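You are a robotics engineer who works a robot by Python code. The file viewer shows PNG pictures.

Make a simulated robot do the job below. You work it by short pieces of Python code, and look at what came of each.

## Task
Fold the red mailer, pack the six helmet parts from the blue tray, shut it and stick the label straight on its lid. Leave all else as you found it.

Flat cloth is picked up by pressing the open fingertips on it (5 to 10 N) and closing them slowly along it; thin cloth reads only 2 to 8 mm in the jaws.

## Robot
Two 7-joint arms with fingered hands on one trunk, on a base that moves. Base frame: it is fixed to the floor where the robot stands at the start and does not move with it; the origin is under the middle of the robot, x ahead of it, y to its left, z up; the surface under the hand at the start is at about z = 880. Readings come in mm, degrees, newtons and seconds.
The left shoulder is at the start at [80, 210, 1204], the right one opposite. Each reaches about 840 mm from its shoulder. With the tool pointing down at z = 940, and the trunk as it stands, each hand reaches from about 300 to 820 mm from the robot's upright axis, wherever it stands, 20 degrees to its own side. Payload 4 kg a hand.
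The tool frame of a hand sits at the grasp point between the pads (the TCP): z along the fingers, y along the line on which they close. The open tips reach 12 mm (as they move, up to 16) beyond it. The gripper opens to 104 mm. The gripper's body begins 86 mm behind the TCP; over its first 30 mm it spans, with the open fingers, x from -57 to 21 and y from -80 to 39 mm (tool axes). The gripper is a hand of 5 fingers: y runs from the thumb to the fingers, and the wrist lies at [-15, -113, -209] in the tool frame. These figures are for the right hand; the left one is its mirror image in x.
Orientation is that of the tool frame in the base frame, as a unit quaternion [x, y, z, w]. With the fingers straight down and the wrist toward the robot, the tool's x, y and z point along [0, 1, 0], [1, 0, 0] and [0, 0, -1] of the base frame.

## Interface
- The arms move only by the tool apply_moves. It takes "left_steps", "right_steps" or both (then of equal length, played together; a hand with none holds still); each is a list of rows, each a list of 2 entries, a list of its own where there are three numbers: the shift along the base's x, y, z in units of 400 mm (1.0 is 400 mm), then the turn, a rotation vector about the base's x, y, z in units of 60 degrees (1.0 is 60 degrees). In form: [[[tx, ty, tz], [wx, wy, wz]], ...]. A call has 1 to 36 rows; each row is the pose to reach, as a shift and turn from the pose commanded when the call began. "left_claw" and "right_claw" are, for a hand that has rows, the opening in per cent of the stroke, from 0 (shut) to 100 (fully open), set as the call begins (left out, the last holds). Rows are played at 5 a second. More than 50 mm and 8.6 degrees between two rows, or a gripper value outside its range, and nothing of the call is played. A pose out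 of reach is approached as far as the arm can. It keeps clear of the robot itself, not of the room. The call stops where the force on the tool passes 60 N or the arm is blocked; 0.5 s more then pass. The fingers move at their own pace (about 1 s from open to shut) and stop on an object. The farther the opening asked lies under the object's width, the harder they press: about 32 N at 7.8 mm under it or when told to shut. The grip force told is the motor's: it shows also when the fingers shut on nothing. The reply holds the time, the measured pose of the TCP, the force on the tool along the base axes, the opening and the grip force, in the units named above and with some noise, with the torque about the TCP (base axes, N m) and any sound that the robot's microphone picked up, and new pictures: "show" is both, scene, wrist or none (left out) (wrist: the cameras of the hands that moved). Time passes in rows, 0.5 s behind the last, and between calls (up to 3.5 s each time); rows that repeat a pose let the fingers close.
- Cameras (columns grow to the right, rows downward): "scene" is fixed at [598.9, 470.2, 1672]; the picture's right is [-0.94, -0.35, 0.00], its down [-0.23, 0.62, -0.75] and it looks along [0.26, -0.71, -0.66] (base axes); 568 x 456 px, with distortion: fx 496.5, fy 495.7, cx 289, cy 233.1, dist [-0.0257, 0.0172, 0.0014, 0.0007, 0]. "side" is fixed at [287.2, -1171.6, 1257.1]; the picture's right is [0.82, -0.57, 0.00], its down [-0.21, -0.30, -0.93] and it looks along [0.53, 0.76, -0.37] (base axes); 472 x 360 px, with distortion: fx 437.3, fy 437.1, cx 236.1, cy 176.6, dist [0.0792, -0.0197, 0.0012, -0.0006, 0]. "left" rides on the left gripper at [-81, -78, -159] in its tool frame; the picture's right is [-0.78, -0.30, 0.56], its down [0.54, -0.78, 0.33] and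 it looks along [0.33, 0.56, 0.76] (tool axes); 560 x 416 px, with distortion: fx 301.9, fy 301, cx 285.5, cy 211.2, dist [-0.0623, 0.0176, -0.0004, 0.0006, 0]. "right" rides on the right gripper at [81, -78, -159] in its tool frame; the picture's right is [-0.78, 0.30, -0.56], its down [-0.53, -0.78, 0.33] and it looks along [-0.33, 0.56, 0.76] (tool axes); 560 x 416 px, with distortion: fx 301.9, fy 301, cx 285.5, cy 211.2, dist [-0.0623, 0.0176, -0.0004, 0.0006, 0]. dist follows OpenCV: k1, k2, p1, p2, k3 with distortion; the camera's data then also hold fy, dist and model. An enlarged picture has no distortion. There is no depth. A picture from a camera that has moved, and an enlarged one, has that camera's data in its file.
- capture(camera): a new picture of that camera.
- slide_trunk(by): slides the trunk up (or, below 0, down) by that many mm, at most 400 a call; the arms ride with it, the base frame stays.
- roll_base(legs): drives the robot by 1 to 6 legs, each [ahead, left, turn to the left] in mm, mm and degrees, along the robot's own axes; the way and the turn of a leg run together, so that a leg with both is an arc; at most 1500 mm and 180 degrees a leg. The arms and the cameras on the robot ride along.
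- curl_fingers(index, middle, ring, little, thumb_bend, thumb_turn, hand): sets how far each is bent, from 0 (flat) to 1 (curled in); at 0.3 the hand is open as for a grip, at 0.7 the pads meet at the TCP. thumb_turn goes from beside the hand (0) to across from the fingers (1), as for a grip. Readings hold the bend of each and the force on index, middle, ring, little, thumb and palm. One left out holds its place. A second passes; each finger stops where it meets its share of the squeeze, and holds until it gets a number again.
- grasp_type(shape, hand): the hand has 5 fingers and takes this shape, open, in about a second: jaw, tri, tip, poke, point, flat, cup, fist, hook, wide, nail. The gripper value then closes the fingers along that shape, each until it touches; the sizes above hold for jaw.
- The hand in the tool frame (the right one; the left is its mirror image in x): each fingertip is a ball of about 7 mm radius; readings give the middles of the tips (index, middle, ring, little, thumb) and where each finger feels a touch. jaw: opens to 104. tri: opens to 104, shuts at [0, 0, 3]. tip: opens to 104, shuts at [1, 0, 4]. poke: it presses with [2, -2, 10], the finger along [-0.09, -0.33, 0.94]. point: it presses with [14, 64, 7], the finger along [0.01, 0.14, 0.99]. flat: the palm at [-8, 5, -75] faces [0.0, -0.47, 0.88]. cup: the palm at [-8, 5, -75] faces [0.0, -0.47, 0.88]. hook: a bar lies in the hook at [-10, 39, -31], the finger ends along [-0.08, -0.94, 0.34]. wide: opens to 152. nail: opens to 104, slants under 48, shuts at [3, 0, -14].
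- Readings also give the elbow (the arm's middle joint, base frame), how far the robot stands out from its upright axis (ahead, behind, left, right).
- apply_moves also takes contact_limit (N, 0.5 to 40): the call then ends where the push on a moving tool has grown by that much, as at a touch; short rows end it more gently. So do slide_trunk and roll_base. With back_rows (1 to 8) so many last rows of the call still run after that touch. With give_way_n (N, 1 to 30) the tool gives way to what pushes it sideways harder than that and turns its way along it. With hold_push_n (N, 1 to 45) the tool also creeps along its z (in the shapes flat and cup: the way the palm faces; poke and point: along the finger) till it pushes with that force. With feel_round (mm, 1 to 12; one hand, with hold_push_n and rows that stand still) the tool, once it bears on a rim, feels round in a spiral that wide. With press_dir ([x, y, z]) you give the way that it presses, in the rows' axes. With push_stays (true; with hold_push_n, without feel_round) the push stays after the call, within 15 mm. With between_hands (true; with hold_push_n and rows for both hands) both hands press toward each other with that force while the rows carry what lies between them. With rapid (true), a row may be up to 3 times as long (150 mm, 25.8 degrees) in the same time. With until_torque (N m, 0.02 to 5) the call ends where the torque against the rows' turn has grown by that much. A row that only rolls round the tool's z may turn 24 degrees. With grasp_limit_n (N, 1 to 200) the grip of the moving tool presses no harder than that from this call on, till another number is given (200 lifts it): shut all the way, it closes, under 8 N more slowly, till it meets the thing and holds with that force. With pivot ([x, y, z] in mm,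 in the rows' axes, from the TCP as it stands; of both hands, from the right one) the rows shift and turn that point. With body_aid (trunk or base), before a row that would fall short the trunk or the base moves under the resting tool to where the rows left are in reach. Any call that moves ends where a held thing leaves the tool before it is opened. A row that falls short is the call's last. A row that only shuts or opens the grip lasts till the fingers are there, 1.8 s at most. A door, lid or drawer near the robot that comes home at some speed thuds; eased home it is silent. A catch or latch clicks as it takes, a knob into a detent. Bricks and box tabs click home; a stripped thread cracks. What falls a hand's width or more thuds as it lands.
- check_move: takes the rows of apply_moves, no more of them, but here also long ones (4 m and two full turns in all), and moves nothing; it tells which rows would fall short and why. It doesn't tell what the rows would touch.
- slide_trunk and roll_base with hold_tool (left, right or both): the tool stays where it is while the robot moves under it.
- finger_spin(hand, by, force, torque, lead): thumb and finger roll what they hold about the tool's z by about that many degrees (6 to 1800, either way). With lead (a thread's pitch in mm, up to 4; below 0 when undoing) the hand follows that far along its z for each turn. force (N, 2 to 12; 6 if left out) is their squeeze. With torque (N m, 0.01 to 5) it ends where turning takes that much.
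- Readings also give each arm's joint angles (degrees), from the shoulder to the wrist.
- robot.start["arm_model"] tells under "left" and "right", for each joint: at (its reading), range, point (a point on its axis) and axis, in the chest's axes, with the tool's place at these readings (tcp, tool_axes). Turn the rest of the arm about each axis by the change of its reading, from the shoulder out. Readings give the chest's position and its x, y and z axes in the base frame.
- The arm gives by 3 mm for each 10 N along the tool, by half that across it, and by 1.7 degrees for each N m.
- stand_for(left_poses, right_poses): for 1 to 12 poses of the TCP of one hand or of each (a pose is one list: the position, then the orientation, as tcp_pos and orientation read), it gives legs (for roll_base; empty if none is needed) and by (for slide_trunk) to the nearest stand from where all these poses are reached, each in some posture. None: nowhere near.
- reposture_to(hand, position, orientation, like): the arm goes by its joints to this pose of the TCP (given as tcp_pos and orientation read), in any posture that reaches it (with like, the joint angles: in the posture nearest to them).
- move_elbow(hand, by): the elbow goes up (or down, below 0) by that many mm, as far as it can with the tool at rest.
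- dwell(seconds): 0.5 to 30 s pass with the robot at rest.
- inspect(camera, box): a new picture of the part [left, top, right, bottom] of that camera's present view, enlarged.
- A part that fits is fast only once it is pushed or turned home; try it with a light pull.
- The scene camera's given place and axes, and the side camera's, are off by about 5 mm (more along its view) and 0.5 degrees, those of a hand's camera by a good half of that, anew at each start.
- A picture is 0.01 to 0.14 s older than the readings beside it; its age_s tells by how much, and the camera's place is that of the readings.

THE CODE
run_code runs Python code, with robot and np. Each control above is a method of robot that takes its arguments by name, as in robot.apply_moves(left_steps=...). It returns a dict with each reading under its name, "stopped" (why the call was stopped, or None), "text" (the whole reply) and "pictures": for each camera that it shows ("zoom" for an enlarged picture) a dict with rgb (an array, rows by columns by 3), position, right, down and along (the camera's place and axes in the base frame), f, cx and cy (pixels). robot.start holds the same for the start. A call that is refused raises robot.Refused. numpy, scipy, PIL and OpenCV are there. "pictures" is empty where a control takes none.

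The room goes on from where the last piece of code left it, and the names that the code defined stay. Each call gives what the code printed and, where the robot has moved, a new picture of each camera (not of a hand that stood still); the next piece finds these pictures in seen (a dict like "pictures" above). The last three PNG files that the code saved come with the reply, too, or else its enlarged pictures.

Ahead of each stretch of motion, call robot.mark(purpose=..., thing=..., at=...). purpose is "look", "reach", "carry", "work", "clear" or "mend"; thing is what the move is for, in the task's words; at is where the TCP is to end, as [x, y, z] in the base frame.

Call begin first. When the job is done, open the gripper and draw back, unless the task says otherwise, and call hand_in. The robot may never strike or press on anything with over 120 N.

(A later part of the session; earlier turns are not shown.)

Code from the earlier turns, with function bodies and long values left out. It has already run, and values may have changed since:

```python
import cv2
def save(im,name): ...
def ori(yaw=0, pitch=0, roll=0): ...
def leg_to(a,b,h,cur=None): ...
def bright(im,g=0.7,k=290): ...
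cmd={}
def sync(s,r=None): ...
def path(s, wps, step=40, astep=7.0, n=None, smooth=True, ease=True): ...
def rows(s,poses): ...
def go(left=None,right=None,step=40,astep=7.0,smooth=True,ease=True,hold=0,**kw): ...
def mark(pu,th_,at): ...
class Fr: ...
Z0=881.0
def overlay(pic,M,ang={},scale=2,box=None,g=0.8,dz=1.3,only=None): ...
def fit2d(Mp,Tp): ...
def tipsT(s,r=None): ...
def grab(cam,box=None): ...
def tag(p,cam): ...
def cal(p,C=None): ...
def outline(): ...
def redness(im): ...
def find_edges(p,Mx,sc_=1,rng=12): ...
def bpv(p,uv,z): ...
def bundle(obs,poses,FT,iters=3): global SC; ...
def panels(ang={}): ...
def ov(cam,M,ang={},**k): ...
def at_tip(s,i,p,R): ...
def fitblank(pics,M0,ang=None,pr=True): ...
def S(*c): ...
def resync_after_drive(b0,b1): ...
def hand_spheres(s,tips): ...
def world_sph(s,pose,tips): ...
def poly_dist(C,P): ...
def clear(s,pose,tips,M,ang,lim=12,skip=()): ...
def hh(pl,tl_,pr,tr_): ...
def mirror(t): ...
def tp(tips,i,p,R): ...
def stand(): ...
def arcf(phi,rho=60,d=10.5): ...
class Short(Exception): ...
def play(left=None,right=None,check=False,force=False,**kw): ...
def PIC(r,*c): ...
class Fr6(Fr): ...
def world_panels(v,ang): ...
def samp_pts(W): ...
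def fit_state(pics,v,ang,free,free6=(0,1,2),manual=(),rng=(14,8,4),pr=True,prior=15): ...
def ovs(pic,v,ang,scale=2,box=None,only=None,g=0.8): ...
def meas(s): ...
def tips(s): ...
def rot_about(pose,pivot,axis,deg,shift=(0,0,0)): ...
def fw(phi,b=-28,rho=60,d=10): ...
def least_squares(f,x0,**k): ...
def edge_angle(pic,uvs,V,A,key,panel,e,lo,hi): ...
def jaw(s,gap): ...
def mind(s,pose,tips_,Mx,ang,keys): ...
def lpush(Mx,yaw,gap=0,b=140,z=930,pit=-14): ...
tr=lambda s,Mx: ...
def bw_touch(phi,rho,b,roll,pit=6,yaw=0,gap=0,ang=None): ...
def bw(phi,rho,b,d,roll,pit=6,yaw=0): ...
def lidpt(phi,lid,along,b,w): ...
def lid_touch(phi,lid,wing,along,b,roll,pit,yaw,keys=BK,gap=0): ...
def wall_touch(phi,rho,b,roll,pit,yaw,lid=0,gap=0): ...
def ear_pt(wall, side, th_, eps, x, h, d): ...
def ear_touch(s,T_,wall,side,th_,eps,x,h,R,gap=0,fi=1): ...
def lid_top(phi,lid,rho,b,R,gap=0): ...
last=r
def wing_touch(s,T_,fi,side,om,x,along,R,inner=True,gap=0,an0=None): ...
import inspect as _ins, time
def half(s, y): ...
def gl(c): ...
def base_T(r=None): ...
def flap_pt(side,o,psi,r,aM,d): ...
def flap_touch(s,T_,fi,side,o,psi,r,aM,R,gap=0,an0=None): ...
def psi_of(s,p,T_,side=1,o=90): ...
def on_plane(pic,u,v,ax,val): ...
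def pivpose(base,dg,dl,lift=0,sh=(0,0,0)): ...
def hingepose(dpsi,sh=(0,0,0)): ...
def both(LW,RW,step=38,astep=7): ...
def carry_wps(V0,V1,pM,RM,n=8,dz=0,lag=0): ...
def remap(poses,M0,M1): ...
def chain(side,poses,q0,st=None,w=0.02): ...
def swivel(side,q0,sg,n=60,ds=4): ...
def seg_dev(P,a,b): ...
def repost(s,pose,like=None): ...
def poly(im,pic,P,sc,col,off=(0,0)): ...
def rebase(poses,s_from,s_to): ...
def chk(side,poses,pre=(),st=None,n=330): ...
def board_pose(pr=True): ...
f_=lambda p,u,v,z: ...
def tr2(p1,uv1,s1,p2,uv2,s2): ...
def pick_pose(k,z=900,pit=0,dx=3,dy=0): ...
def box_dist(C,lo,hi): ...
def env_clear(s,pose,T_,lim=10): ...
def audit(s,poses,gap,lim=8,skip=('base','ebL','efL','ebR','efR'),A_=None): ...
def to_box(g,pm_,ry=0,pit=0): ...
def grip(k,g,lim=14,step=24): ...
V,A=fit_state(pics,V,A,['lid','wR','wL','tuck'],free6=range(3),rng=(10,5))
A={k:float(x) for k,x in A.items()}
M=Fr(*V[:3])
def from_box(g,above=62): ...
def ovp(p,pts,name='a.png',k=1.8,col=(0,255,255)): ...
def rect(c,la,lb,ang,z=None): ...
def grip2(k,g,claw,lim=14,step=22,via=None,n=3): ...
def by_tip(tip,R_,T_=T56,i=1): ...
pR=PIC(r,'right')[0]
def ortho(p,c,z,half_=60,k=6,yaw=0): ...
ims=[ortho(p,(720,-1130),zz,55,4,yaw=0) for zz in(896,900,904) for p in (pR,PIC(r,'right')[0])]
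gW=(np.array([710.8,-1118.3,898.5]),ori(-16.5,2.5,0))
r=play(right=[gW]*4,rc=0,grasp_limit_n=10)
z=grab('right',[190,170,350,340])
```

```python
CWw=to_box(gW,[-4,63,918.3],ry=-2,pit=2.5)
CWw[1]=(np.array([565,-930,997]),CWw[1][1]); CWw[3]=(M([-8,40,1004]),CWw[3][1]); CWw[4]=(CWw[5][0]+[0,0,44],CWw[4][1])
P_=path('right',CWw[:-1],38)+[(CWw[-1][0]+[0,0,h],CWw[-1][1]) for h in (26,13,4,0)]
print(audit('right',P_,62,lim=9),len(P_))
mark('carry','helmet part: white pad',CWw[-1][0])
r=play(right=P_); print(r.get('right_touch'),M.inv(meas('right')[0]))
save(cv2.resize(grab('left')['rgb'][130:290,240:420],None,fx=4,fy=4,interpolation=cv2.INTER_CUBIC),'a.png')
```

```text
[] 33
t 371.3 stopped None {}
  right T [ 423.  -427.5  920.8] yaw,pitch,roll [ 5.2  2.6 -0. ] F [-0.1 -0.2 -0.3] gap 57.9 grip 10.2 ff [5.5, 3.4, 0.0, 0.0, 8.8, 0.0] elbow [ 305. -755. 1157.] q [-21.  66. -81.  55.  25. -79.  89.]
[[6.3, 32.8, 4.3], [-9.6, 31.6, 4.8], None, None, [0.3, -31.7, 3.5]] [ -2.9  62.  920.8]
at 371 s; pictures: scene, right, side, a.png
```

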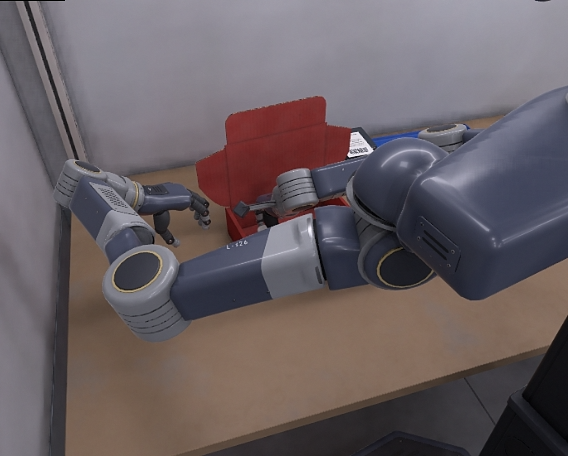

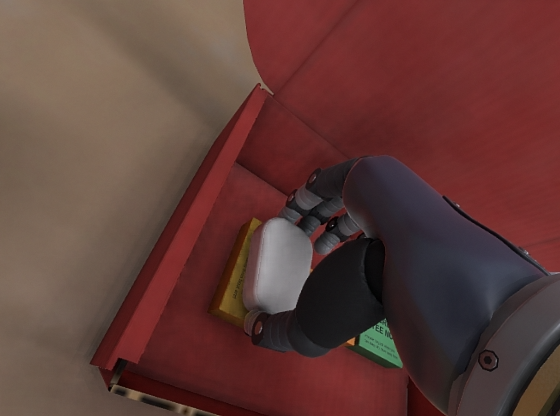

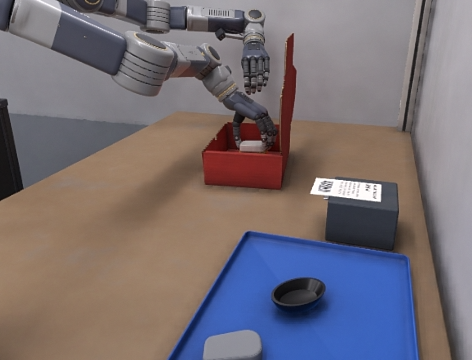

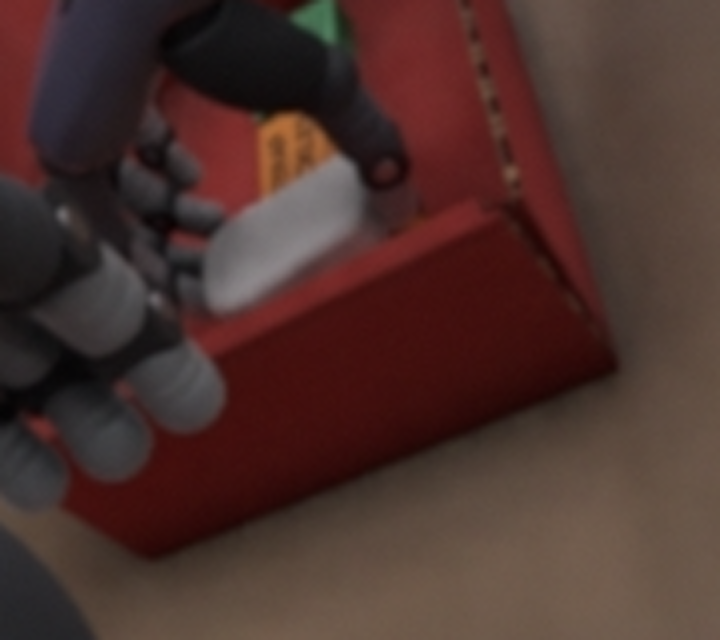

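```python
gC=pick_pose('cup',z=900,dx=3,dy=0)
q=(cmd['right'][0]+[0,0,-3],cmd['right'][1])
r=play(right=[q],show='none')
W=from_box(gC,above=62); W[0]=(W[0][0]-[0,0,8],W[0][1]); W[3]=(np.array([550,-880,997]),W[3][1])
P_=path('right',W,38); print(audit('right',P_,74,lim=8),len(P_)); print(chk('right',P_+[gC]))
mark('reach','helmet part: chin cup',gC[0])
r=play(right=[cmd['right']]*2+P_,rc=72); cmd['right']=P_[-1]
pR=PIC(r,'right')[0]
z=grab('right',[170,180,350,340])
save(ortho(pR,(641,-986),907,55,7,yaw=-41),'a.png'); save(z['rgb'],'b.png')
```

```text
t 372.0 stopped None {}
  right T [ 422.9 -426.5  917.7] yaw,pitch,roll [ 5.2  2.6 -0. ] F [ 0.2 -0.   0.5] gap 57.8 grip 10.3 ff [5.4, 3.4, 0.0, 0.1, 9.1, 0.1] elbow [ 300. -758. 1154.] q [-21.  65. -82.  54.  25. -79.  89.]
[] 23
every row is in reach
t 379.0 stopped None {}
  right T [ 635.6 -984.   962.1] yaw,pitch,roll [-40.8   0.3   0.1] F [ 0.5 -0.  -0.3] gap 73.5 grip 0.1 ff [0.0, 0.0, 0.1, 0.0, 0.1, 0.1] elbow [  275. -1065.  1168.] q [ 48.  68. -80.  64.  31. -75.  71.]
at 379 s; pictures: scene, right, side, a.png, b.png
```

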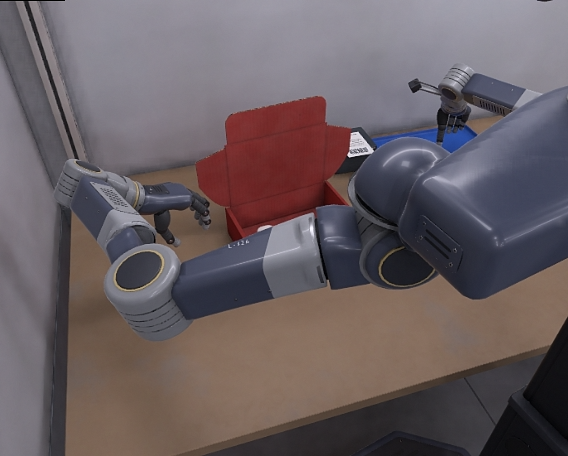

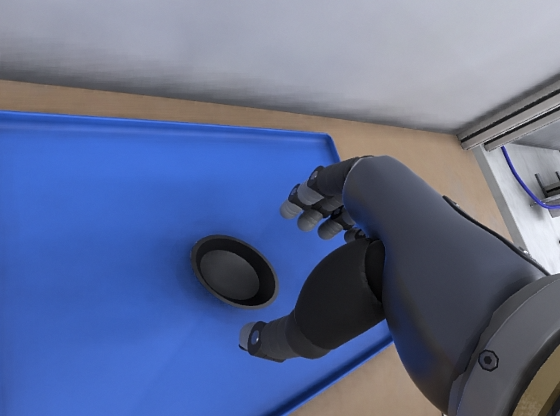

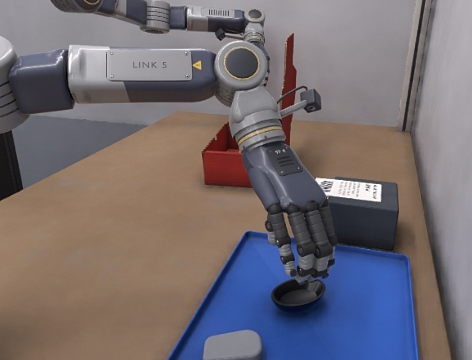

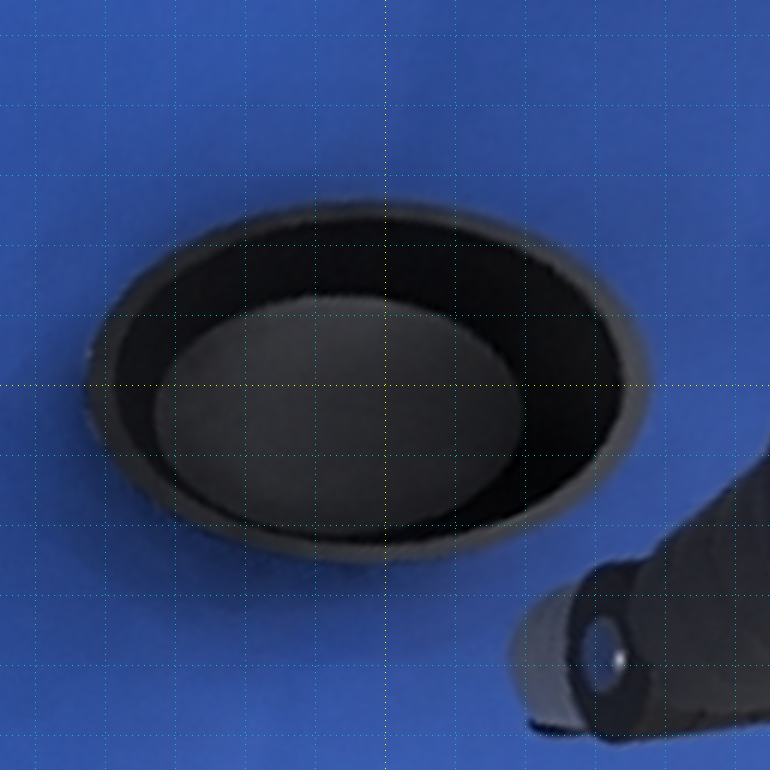

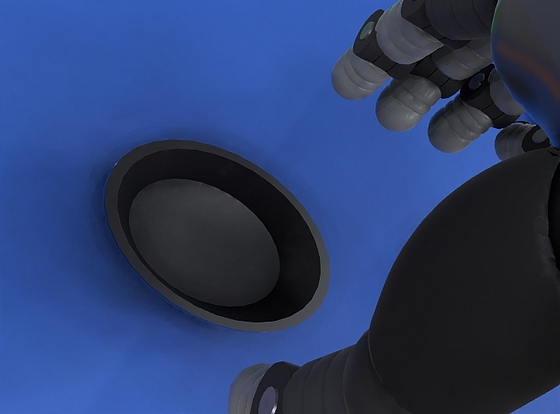

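```python
gC=pick_pose('cup',z=902.5,dx=4.5,dy=0.5)
for yw in(27,20,-63):
    g=(np.array([590,-1101,899.]),ori(yw,0,0)); print(yw,chk('right',path('right',[(g[0]+[0,0,60],g[1]),g],36),n=140))
r=grip2('chin cup',gC,68,lim=10,via=[(gC[0]+[-1,0,28],gC[1])],step=22,n=4); print(tipsT('right'))
z=grab('right',[190,170,350,340]); save(z['rgb'],'b.png')
```

```text
27 every row is in reach
20 every row is in reach
-63 every row is in reach
t 380.8 stopped None {}
  right T [ 643.7 -982.7  904.3] yaw,pitch,roll [-40.8   0.3   0.1] F [ 0.1 -0.8  0.2] gap 70.8 grip 0.1 ff [0.0, 0.0, 0.0, 0.0, 0.0, 0.0] elbow [  276. -1048.  1149.] q [ 45.  64. -82.  55.  28. -67.  73.]
t 383.2 stopped None {}
  right T [ 643.7 -982.6  904.2] yaw,pitch,roll [-40.8   0.3   0.1] F [ 0.3  0.4 -0.2] gap 40.5 grip 10.2 ff [5.0, 3.2, 1.1, 0.0, 9.3, 0.0] elbow [  276. -1048.  1149.] q [ 45.  64. -82.  55.  28. -67.  73.]
[[5.7, 21.7, 2.5], [-9.8, 20.2, 3.0], [-24.7, 19.5, -2.4], None, [-1.1, -25.5, 0.1]]
[[  667.5  -995.    900.4]
 [  656.6 -1007.4   900.2]
 [  643.4 -1018.2   904.9]
 [  646.2 -1039.7   915.7]
 [  621.   -962.    900.6]]
at 383 s; pictures: scene, right, side, b.png
```

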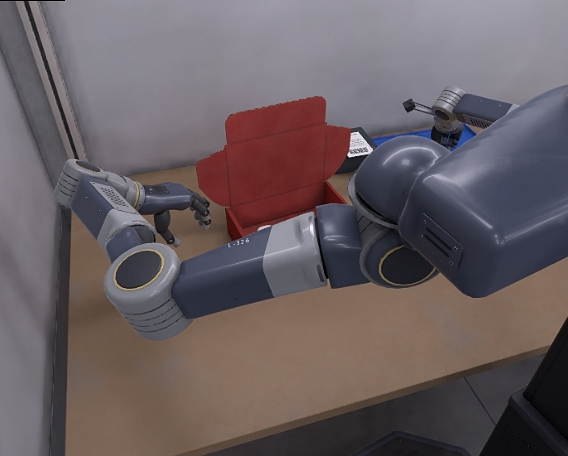

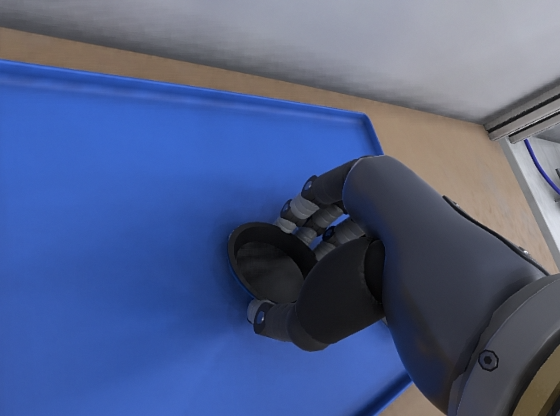

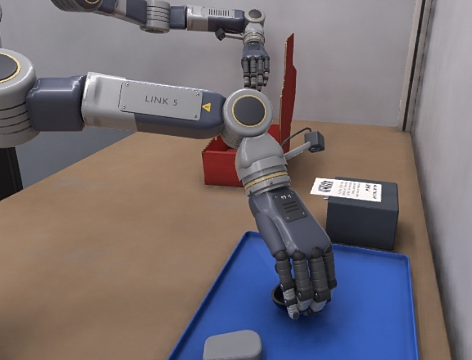

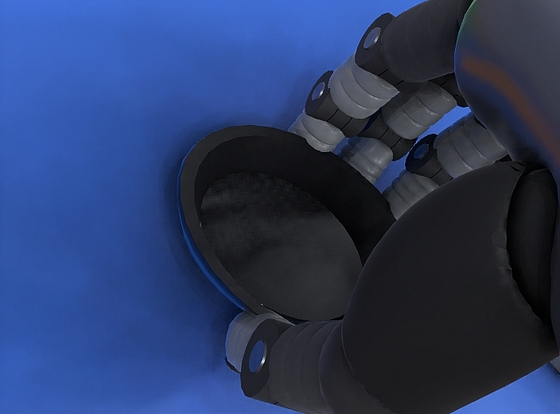

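```python
for u,v in((183,165),(182,200)): X=f_(z,u,v,907); print((X-meas('right')[0])@meas('right')[1])
pL=grab('left'); save(ortho(pL,M([0,0,0]).ravel(),922,100,4,yaw=V[2]),'a.png')
CWc=to_box(gC,[-2,-2,920.3],ry=0,pit=0)
CWc[1]=(np.array([550,-880,1000]),CWc[1][1]); CWc[3]=(M([-6,-24,1006]),CWc[3][1]); CWc[4]=(CWc[5][0]+[0,0,44],CWc[4][1])
P_=path('right',CWc[:-1],38)+[(CWc[-1][0]+[0,0,h],CWc[-1][1]) for h in (26,13,4,0)]
print(audit('right',P_,50,lim=9),len(P_))
```

```text
[39.4 -1.3 -2.7]
[35.9 -9.4 -2.8]
[] 26
at 383 s; pictures: a.png
```

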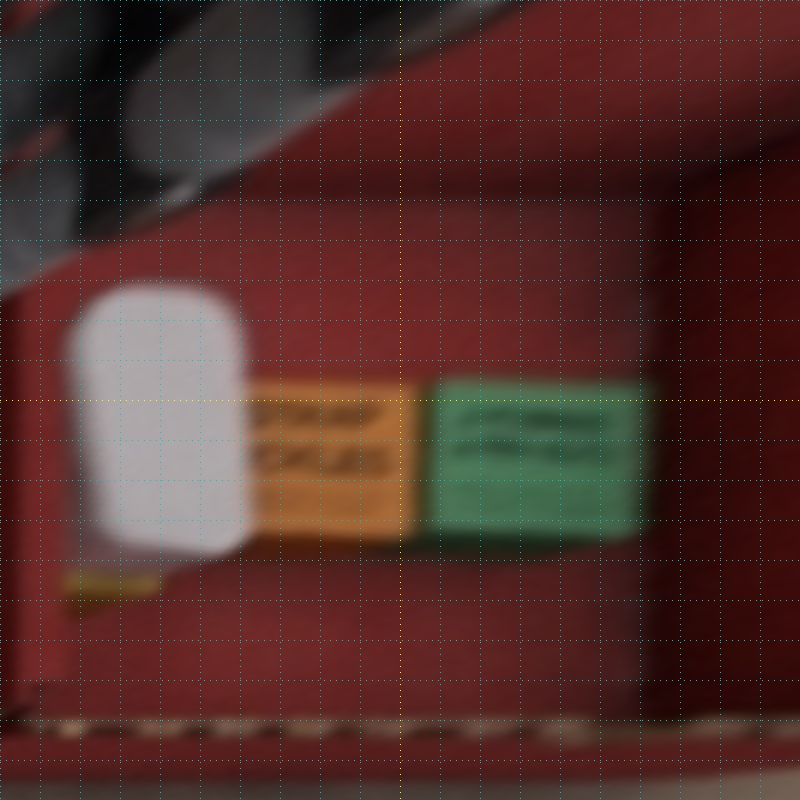

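```python
CWc=to_box(gC,[-2,-4,920.0],ry=0,pit=0)
CWc[1]=(np.array([550,-880,1000]),CWc[1][1]); CWc[3]=(M([-6,-26,1006]),CWc[3][1]); CWc[4]=(CWc[5][0]+[0,0,44],CWc[4][1])
P_=path('right',CWc[:-1],38)+[(CWc[-1][0]+[0,0,h],CWc[-1][1]) for h in (26,13,4,0)]
mark('carry','helmet part: chin cup',CWc[-1][0])
r=play(right=P_); print(r.get('right_touch'),M.inv(meas('right')[0]))
save(cv2.resize(grab('left')['rgb'][130:290,240:420],None,fx=4,fy=4,interpolation=cv2.INTER_CUBIC),'a.png')
```

```text
t 389.3 stopped None {}
  right T [ 432.1 -493.1  921.2] yaw,pitch,roll [ 7.3 -0.1  0. ] F [-0.5 -0.5 -0.3] gap 40.3 grip 10.4 ff [4.8, 3.1, 2.1, 0.1, 9.5, 0.1] elbow [ 326. -825. 1148.] q [ -6.  64. -85.  70.  26. -80.  85.]
[[5.8, 21.5, 3.7], [-9.9, 20.6, 2.9], [-24.7, 18.5, -2.6], None, [-0.7, -26.5, -1.1]] [ -2.3  -4.2 921.2]
at 389 s; pictures: scene, right, side, a.png
```

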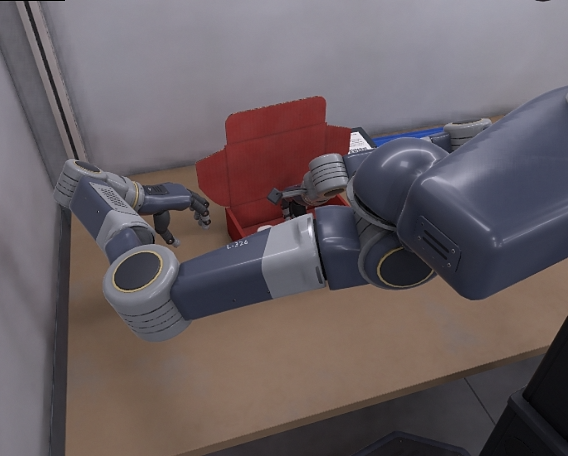

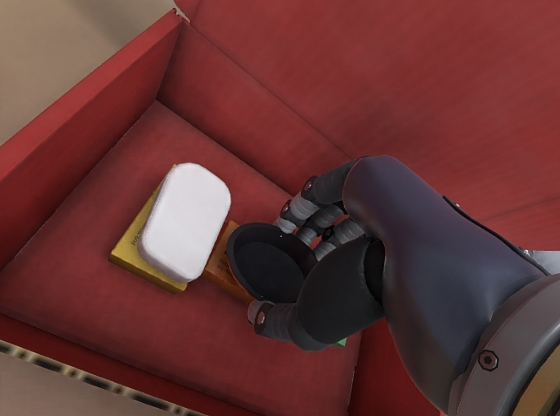

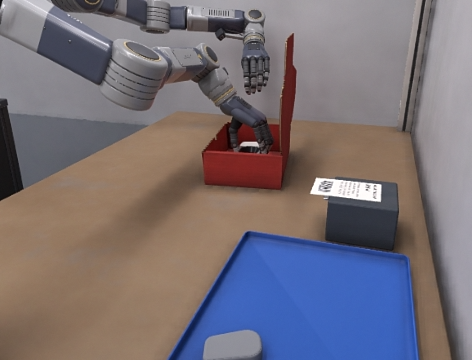

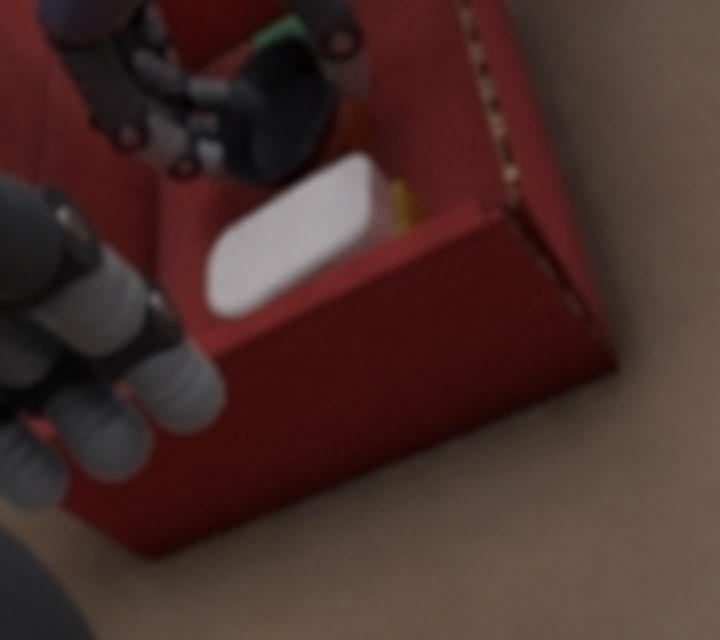

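```python
gY=pick_pose('grey',z=899,dx=11,dy=0)
W=from_box(gY,above=62); W[0]=(W[0][0]-[0,0,8],W[0][1]); W[3]=(np.array([535,-900,1000]),W[3][1])
P_=path('right',W,38); print(audit('right',P_,62,lim=8),len(P_)); print(chk('right',P_+[gY]))
mark('reach','helmet part: grey pad',gY[0])
r=play(right=[cmd['right']]*2+P_,rc=62); cmd['right']=P_[-1]
pR=PIC(r,'right')[0]
z=grab('right',[170,180,350,340])
save(ortho(pR,(590,-1101),903,55,7,yaw=-63),'a.png'); save(cv2.resize(grab('left')['rgb'][130:290,240:420],None,fx=4,fy=4,interpolation=cv2.INTER_CUBIC),'b.png')
```

```text
[] 24
every row is in reach
t 396.4 stopped None {}
  right T [  594.4 -1097.4   962.1] yaw,pitch,roll [-62.8  -0.2   0.1] F [-0.2 -0.2 -0.9] gap 65.5 grip 0.1 ff [0.0, 0.1, 0.1, 0.0, 0.1, 0.0] elbow [  240. -1095.  1165.] q [ 57.  68. -78.  63.  29. -82.  80.]
at 396 s; pictures: scene, right, side, a.png, b.png
```

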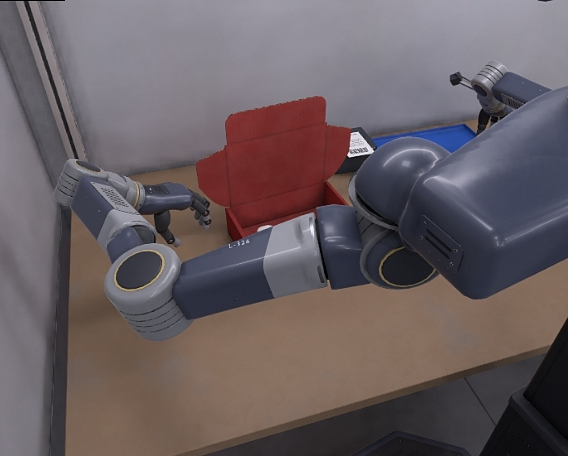

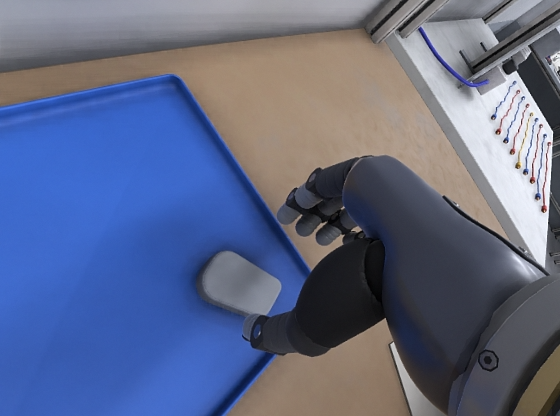

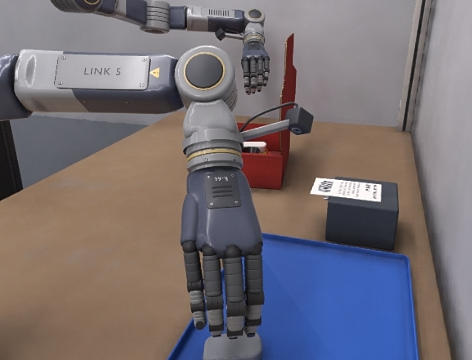

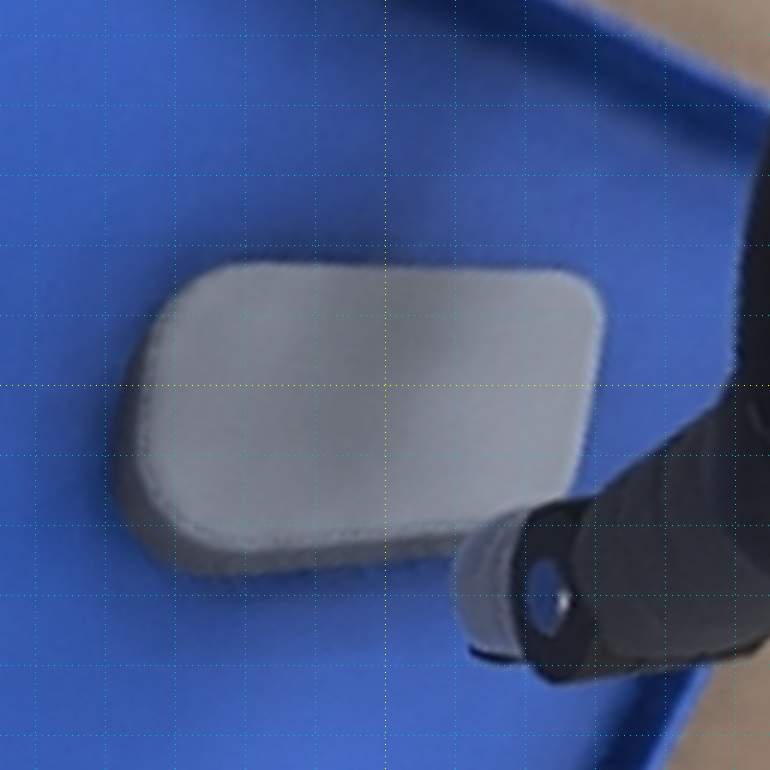

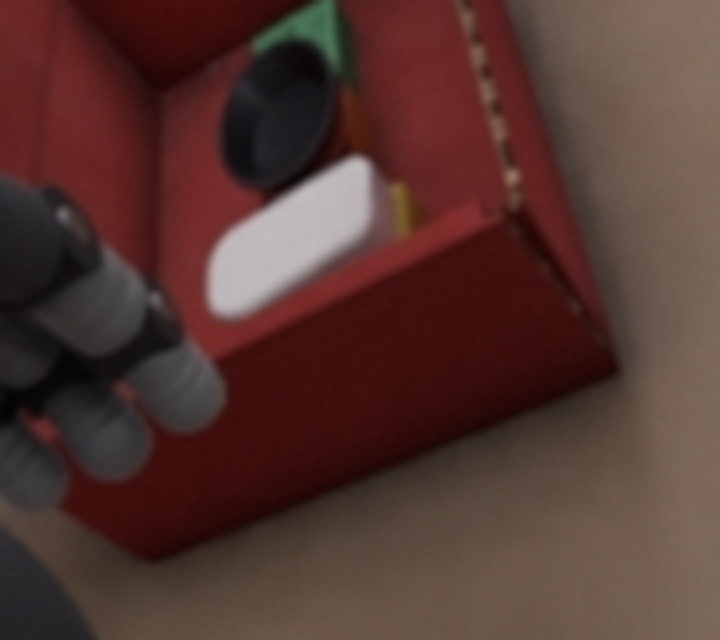

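```python
pL=grab('left'); save(ortho(pL,M([0,0,0]).ravel(),924,100,4,yaw=V[2]),'a.png')
gY=pick_pose('grey',z=898.5,dx=13.5,dy=-2)
r=grip2('grey pad',gY,54,lim=10,via=[(gY[0]+[-1,0,28],gY[1])],step=22,n=3); print(tipsT('right'))
z=grab('right',[190,170,350,340]); save(z['rgb'],'b.png')
save(ortho(z,meas('right')[0],903,55,7,yaw=-63),'c.png')
```

```text
t 397.8 stopped None {}
  right T [  603.1 -1092.8   898.9] yaw,pitch,roll [-62.9  -0.1   0.1] F [-0.6 -0.  -0.3] gap 55.9 grip 0.0 ff [0.1, 0.1, 0.1, 0.0, 0.0, 0.0] elbow [  247. -1077.  1145.] q [ 54.  63. -80.  54.  26. -74.  83.]
t 399.5 stopped None {}
  right T [  603.2 -1092.7   898.9] yaw,pitch,roll [-62.9  -0.1   0.1] F [-0.1 -0.9  0.5] gap 35.6 grip 10.1 ff [4.9, 3.3, 1.5, 0.0, 9.7, 0.0] elbow [  247. -1077.  1145.] q [ 54.  63. -80.  55.  26. -74.  83.]
[[5.1, 19.1, 3.2], [-10.5, 18.3, 3.5], [-27.2, 15.8, 0.0], None, [1.1, -22.6, 3.6]]
[[  619.4 -1111.4   894.5]
 [  603.2 -1118.3   894.8]
 [  588.4 -1125.3   898.8]
 [  575.2 -1130.9   910.3]
 [  591.5 -1067.8   896. ]]
at 400 s; pictures: scene, right, side, a.png, b.png, c.png
```

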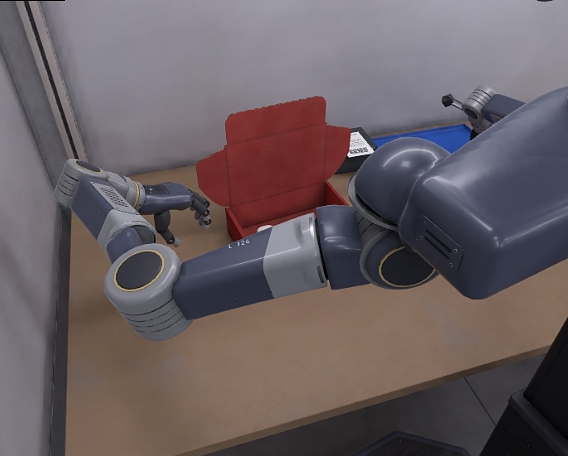

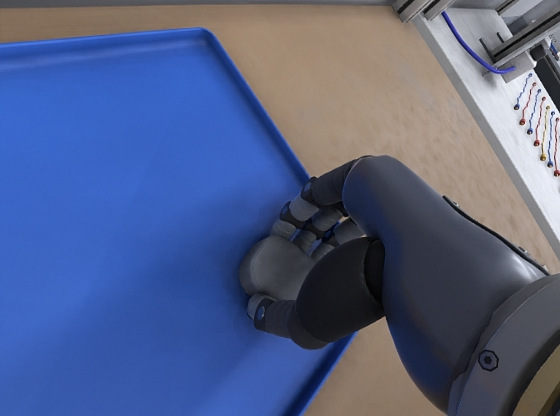

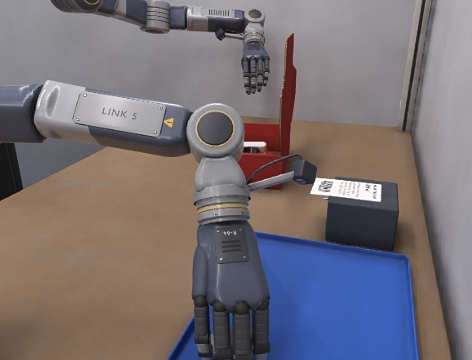

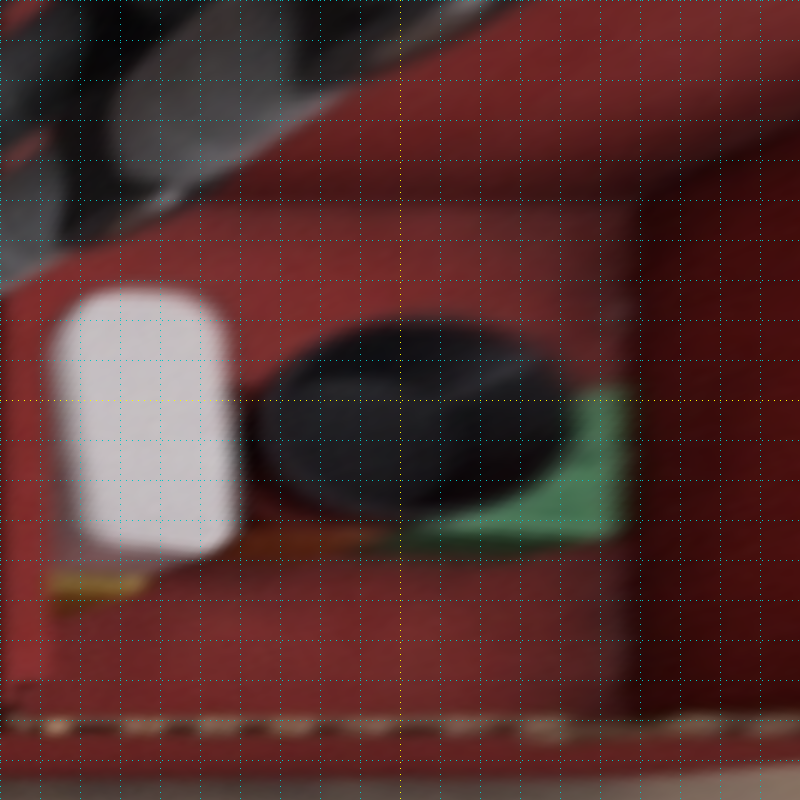

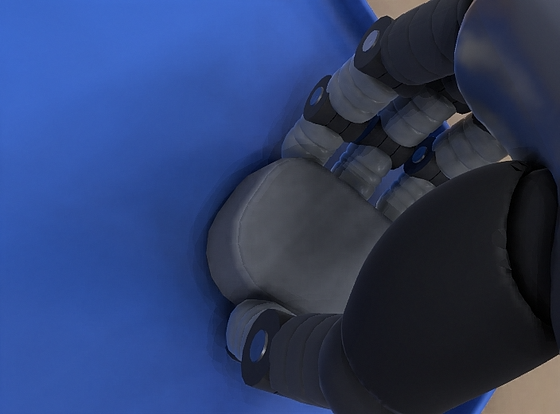

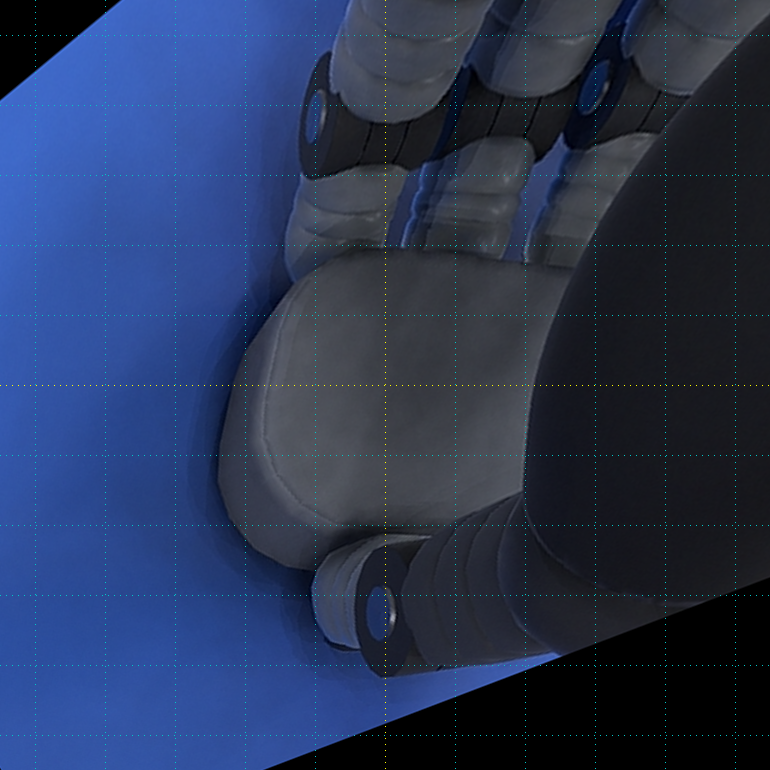

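```python
CWy2=to_box(gY,[-1,-65.5,915.3],ry=0,pit=0)
CWy2[1]=(np.array([535,-900,1000]),CWy2[1][1]); CWy2[2]=(M([-22,-200,1015]),CWy2[2][1]); CWy2[3]=(M([-4,-74,1004]),CWy2[3][1]); CWy2[4]=(CWy2[5][0]+[0,0,48],CWy2[4][1])
P_=path('right',CWy2[:-1],38)+[(CWy2[-1][0]+M.R@[0,db,h],CWy2[-1][1]) for h,db in ((30,0),(17,0),(8,0.5),(3,2),(0,3))]
print(audit('right',P_,45,lim=6),len(P_))
mark('carry','helmet part: grey pad',P_[-1][0])
r=play(right=P_); print(r.get('right_touch'),M.inv(meas('right')[0]))
save(cv2.resize(grab('left')['rgb'][130:290,240:420],None,fx=4,fy=4,interpolation=cv2.INTER_CUBIC),'a.png')
```

```text
[([441.0, -554.0, 932.0], ['sR-lit 6', 'iR-lit 6']), ([441.0, -553.0, 923.0], ['sR-lit 6', 'iR-lit 6'])] 28
t 406.2 stopped None {}
  right T [ 440.5 -551.3  916.7] yaw,pitch,roll [ 7.2 -0.2  0.1] F [-0.2  1.   1.3] gap 36.1 grip 9.7 ff [4.0, 4.5, 1.5, 0.0, 9.8, 0.1] elbow [ 324. -881. 1137.] q [  7.  61. -89.  81.  24. -80.  83.]
[[5.3, 19.4, 4.0], [-11.1, 18.0, 3.3], [-26.2, 17.3, -0.4], None, [0.2, -23.1, 3.2]] [ -1.6 -63.  916.7]
at 406 s; pictures: scene, right, side, a.png
```

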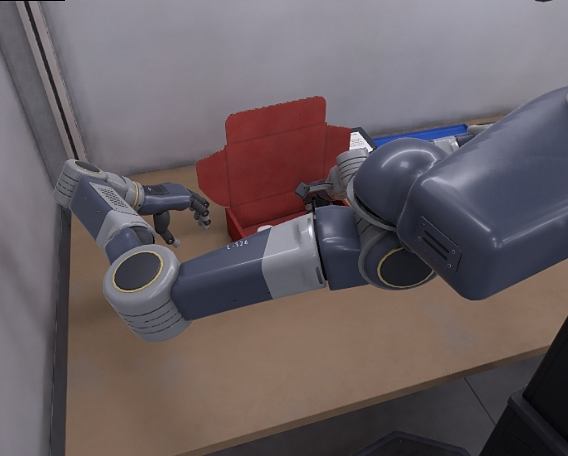

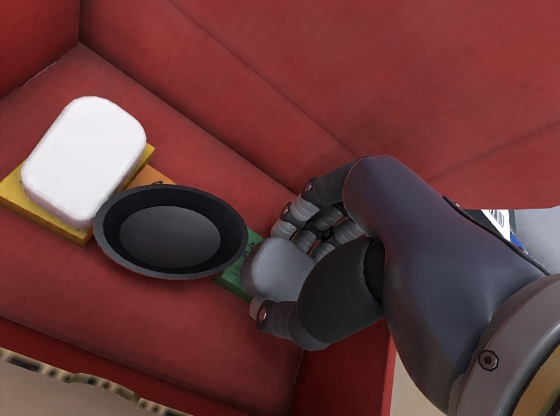

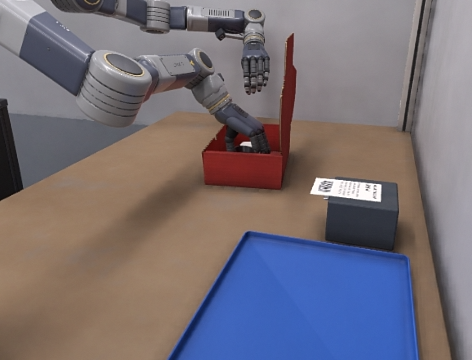

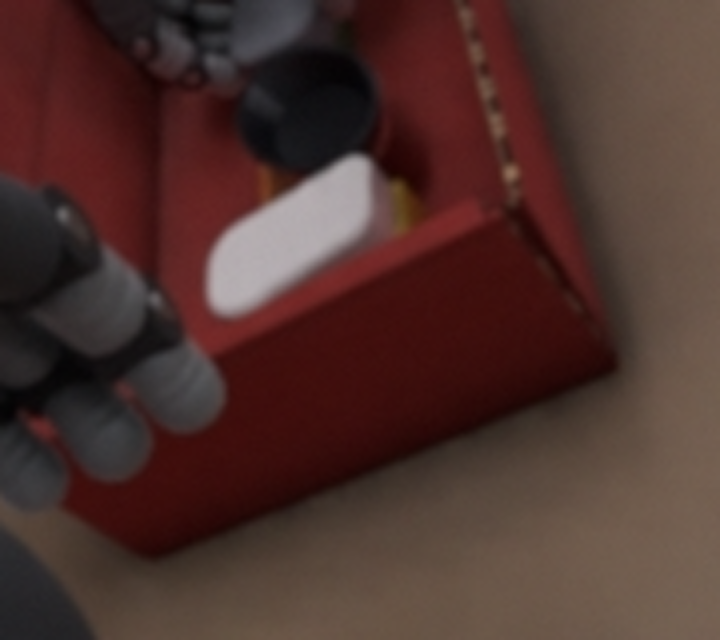

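```python
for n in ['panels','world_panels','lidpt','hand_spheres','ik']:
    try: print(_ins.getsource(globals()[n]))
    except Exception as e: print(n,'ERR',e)
for k in('lid','wR','tuck','f','sR','iR'): print(k,panels(A)[k].round(1).tolist())
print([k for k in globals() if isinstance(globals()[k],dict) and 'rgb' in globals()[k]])
```

```text
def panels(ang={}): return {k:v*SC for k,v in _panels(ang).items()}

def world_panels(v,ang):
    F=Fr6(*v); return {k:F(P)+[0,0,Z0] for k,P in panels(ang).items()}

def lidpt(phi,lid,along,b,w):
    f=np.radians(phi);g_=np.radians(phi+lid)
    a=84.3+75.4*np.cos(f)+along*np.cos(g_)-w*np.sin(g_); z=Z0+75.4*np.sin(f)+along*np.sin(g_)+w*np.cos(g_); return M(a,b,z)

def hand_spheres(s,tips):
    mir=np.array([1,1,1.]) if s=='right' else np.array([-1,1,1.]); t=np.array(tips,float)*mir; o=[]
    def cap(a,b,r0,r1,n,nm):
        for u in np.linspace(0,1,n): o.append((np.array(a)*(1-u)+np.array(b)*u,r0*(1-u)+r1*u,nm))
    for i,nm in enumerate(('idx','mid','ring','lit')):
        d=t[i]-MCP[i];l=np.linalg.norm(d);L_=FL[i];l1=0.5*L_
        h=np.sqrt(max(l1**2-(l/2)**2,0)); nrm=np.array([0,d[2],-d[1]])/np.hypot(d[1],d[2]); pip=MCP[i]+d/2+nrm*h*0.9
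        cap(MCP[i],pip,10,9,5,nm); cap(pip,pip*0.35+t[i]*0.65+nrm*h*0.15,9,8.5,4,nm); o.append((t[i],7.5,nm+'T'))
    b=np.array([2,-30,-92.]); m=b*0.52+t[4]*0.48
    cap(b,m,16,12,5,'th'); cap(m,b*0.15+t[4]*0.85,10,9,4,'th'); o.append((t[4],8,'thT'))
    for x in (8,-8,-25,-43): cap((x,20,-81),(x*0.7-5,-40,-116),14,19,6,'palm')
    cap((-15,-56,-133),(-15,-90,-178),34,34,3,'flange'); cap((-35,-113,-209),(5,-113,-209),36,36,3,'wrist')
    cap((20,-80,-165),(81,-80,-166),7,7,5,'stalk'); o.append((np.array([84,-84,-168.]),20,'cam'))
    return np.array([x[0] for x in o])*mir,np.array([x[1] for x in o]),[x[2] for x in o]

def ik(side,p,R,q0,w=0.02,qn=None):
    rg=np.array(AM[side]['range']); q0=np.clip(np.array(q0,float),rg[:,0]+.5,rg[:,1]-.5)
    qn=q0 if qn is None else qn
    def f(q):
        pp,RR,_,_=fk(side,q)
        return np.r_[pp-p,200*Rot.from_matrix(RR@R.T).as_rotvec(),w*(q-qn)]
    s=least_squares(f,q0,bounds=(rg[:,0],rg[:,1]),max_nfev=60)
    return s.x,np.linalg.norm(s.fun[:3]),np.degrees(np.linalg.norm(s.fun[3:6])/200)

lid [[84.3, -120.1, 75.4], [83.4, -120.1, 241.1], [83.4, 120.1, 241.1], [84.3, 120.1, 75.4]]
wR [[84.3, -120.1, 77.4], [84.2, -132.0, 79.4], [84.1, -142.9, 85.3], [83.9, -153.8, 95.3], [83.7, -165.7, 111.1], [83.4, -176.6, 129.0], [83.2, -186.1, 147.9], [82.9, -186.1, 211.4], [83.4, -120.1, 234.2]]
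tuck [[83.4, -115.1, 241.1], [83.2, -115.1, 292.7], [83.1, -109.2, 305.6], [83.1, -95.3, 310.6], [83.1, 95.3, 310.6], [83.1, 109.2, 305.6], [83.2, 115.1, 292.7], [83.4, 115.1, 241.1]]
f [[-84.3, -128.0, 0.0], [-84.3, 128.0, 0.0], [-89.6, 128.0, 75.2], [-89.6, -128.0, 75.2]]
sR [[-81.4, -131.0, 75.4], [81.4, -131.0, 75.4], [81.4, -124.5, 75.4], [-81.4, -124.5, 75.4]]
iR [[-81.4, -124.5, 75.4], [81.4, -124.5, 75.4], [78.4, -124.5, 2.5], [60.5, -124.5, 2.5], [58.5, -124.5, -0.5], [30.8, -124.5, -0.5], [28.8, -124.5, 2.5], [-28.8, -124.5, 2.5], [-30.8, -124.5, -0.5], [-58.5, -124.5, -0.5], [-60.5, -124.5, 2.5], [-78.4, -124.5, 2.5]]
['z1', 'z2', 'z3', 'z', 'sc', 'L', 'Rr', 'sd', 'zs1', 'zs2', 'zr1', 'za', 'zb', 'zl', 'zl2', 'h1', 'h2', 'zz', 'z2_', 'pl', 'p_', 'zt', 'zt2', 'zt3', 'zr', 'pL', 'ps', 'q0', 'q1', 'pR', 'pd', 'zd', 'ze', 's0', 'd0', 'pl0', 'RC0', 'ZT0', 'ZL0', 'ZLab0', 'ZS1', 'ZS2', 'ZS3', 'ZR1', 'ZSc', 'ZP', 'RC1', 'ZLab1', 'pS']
at 406 s; pictures: none, as the robot has not moved
```

```python
def lidfr(th):
    t=np.radians(th); return np.array([-np.sin(t),0,np.cos(t)]),np.array([np.cos(t),0,np.sin(t)])
H0=np.array([84.3,0,Z0+75.4]); PC=np.array([0,-0.5,3.5])
def hand_from(P,y0,z0,lam,Mx=None,pc=PC):
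    Mx=Mx or M; l=np.radians(lam); z=z0*np.cos(l)-y0*np.sin(l); y=y0*np.cos(l)+z0*np.sin(l)
    R_=Mx.R@np.c_[np.cross(y,z),y,z]; return (Mx(P).ravel()-R_@pc,R_)
def wing_pinch(s,th,ph,tau,lam,r_=122,d=50,Mx=None):
    sg=1 if s=='left' else -1; er,nl=lidfr(th); eb=np.array([0,sg,0.]); f=np.radians(ph); t=np.radians(tau)
    ed=np.cos(f)*eb-np.sin(f)*nl; nw=np.cos(f)*nl+np.sin(f)*eb
    return hand_from(H0+r_*er+120.1*eb+d*ed,nw,-(np.cos(t)*ed+np.sin(t)*er),lam,Mx)
def tuck_pinch(th,ph,b,tau,lam,d=55,Mx=None):
    er,nl=lidfr(th); et,nt=lidfr(th+ph); t=np.radians(tau)
    return hand_from(H0+165.7*er+d*et+[0,b,0],nt,-(np.cos(t)*et+np.sin(t)*np.array([0,1.,0])),lam,Mx)
def Aof(th=0,wl=0,wr=0,tk=0): a=dict(A); a.update(lid=th,wL=wl,wR=wr,tuck=tk); return a
print(panels(Aof(30,80,80,50))['tuck'][3],panels(Aof(30,80,80,50))['wR'][7], M.inv(wing_pinch('right',30,80,0,0,136,66)[0])-[0,0,Z0])
def qtxt(side,poses,q0=None):
    o=chain(side,poses,q0 if q0 is not None else last[side+'_joint angles']); return o
for s,b0,tau in(('right',-60,-25),('right',-70,-35),('left',50,20)):
    seq=[tuck_pinch(0,ph,b0,tau,np.interp(ph,[0,105],[-18,14])) for ph in np.linspace(0,105,8)]
    pre=(seq[0][0]-seq[0][1][:,2]*45,seq[0][1])
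    if s=='right': W=[(cmd[s][0]+[0,0,60],cmd[s][1]),(M([-10,-60,1080]),cmd[s][1]),(M([20,-62,1210]),seq[0][1]),pre]
    else: W=[(M([-20,150,1150]),ori(-40,15,0)),(M([20,60,1215]),seq[0][1]),pre]
    P_=path(s,W,45,8)
    print(s,len(P_),chk(s,P_[::2]+seq,n=260))
    o=qtxt(s,P_+seq)
    for i in(len(P_),len(P_)+4,-1): print('  ',o[i][0].round(0),round(o[i][1]),o[i][3][3].round(0),o[i][3][5].round(0))
```

```text
[-66.9 -95.3 231. ] [ -39.9 -131.5  160.7] [ -42.9 -132.7  159. ]
right 11 every row is in reach
   [ 14.  75. -66.  92.  26. -79.  83.] 0 [ 349. -917. 1199.] [ 365. -643. 1323.]
   [ 27.  58. -99. 106. -42. -65. 105.] 0 [ 305. -973. 1128.] [ 275. -674. 1146.]
   [  23.   56. -117.   82.  -84.  -79.  127.] 0 [ 309. -952. 1124.] [ 305. -679.  999.]
right 13 every row is in reach
   [ 19.  69. -64.  96.  25. -72.  86.] 0 [ 334. -941. 1166.] [ 369. -677. 1306.]
   [ 39.  39. -89. 107. -49. -36.  99.] 0 [ 222. -991. 1051.] [ 299. -713. 1136.]
   [  37.   48. -109.   83. -108.  -59.  142.] 0 [  261. -1000.  1088.] [ 333. -720. 1004.]
left 15 every row is in reach
   [  51.  113. -101.   98.   68.  -29.   77.] 0 [  87. -220. 1405.] [ 330. -380. 1329.]
   [ 78.  44. -95. 113. -21. -13.  74.] 0 [ -36. -264. 1067.] [ 229. -377. 1150.]
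   [ 80.  11. -81.  86. -18.  46.  32.] 0 [ -40. -418.  988.] [ 256. -367.  996.]
at 406 s; pictures: scene, side
```

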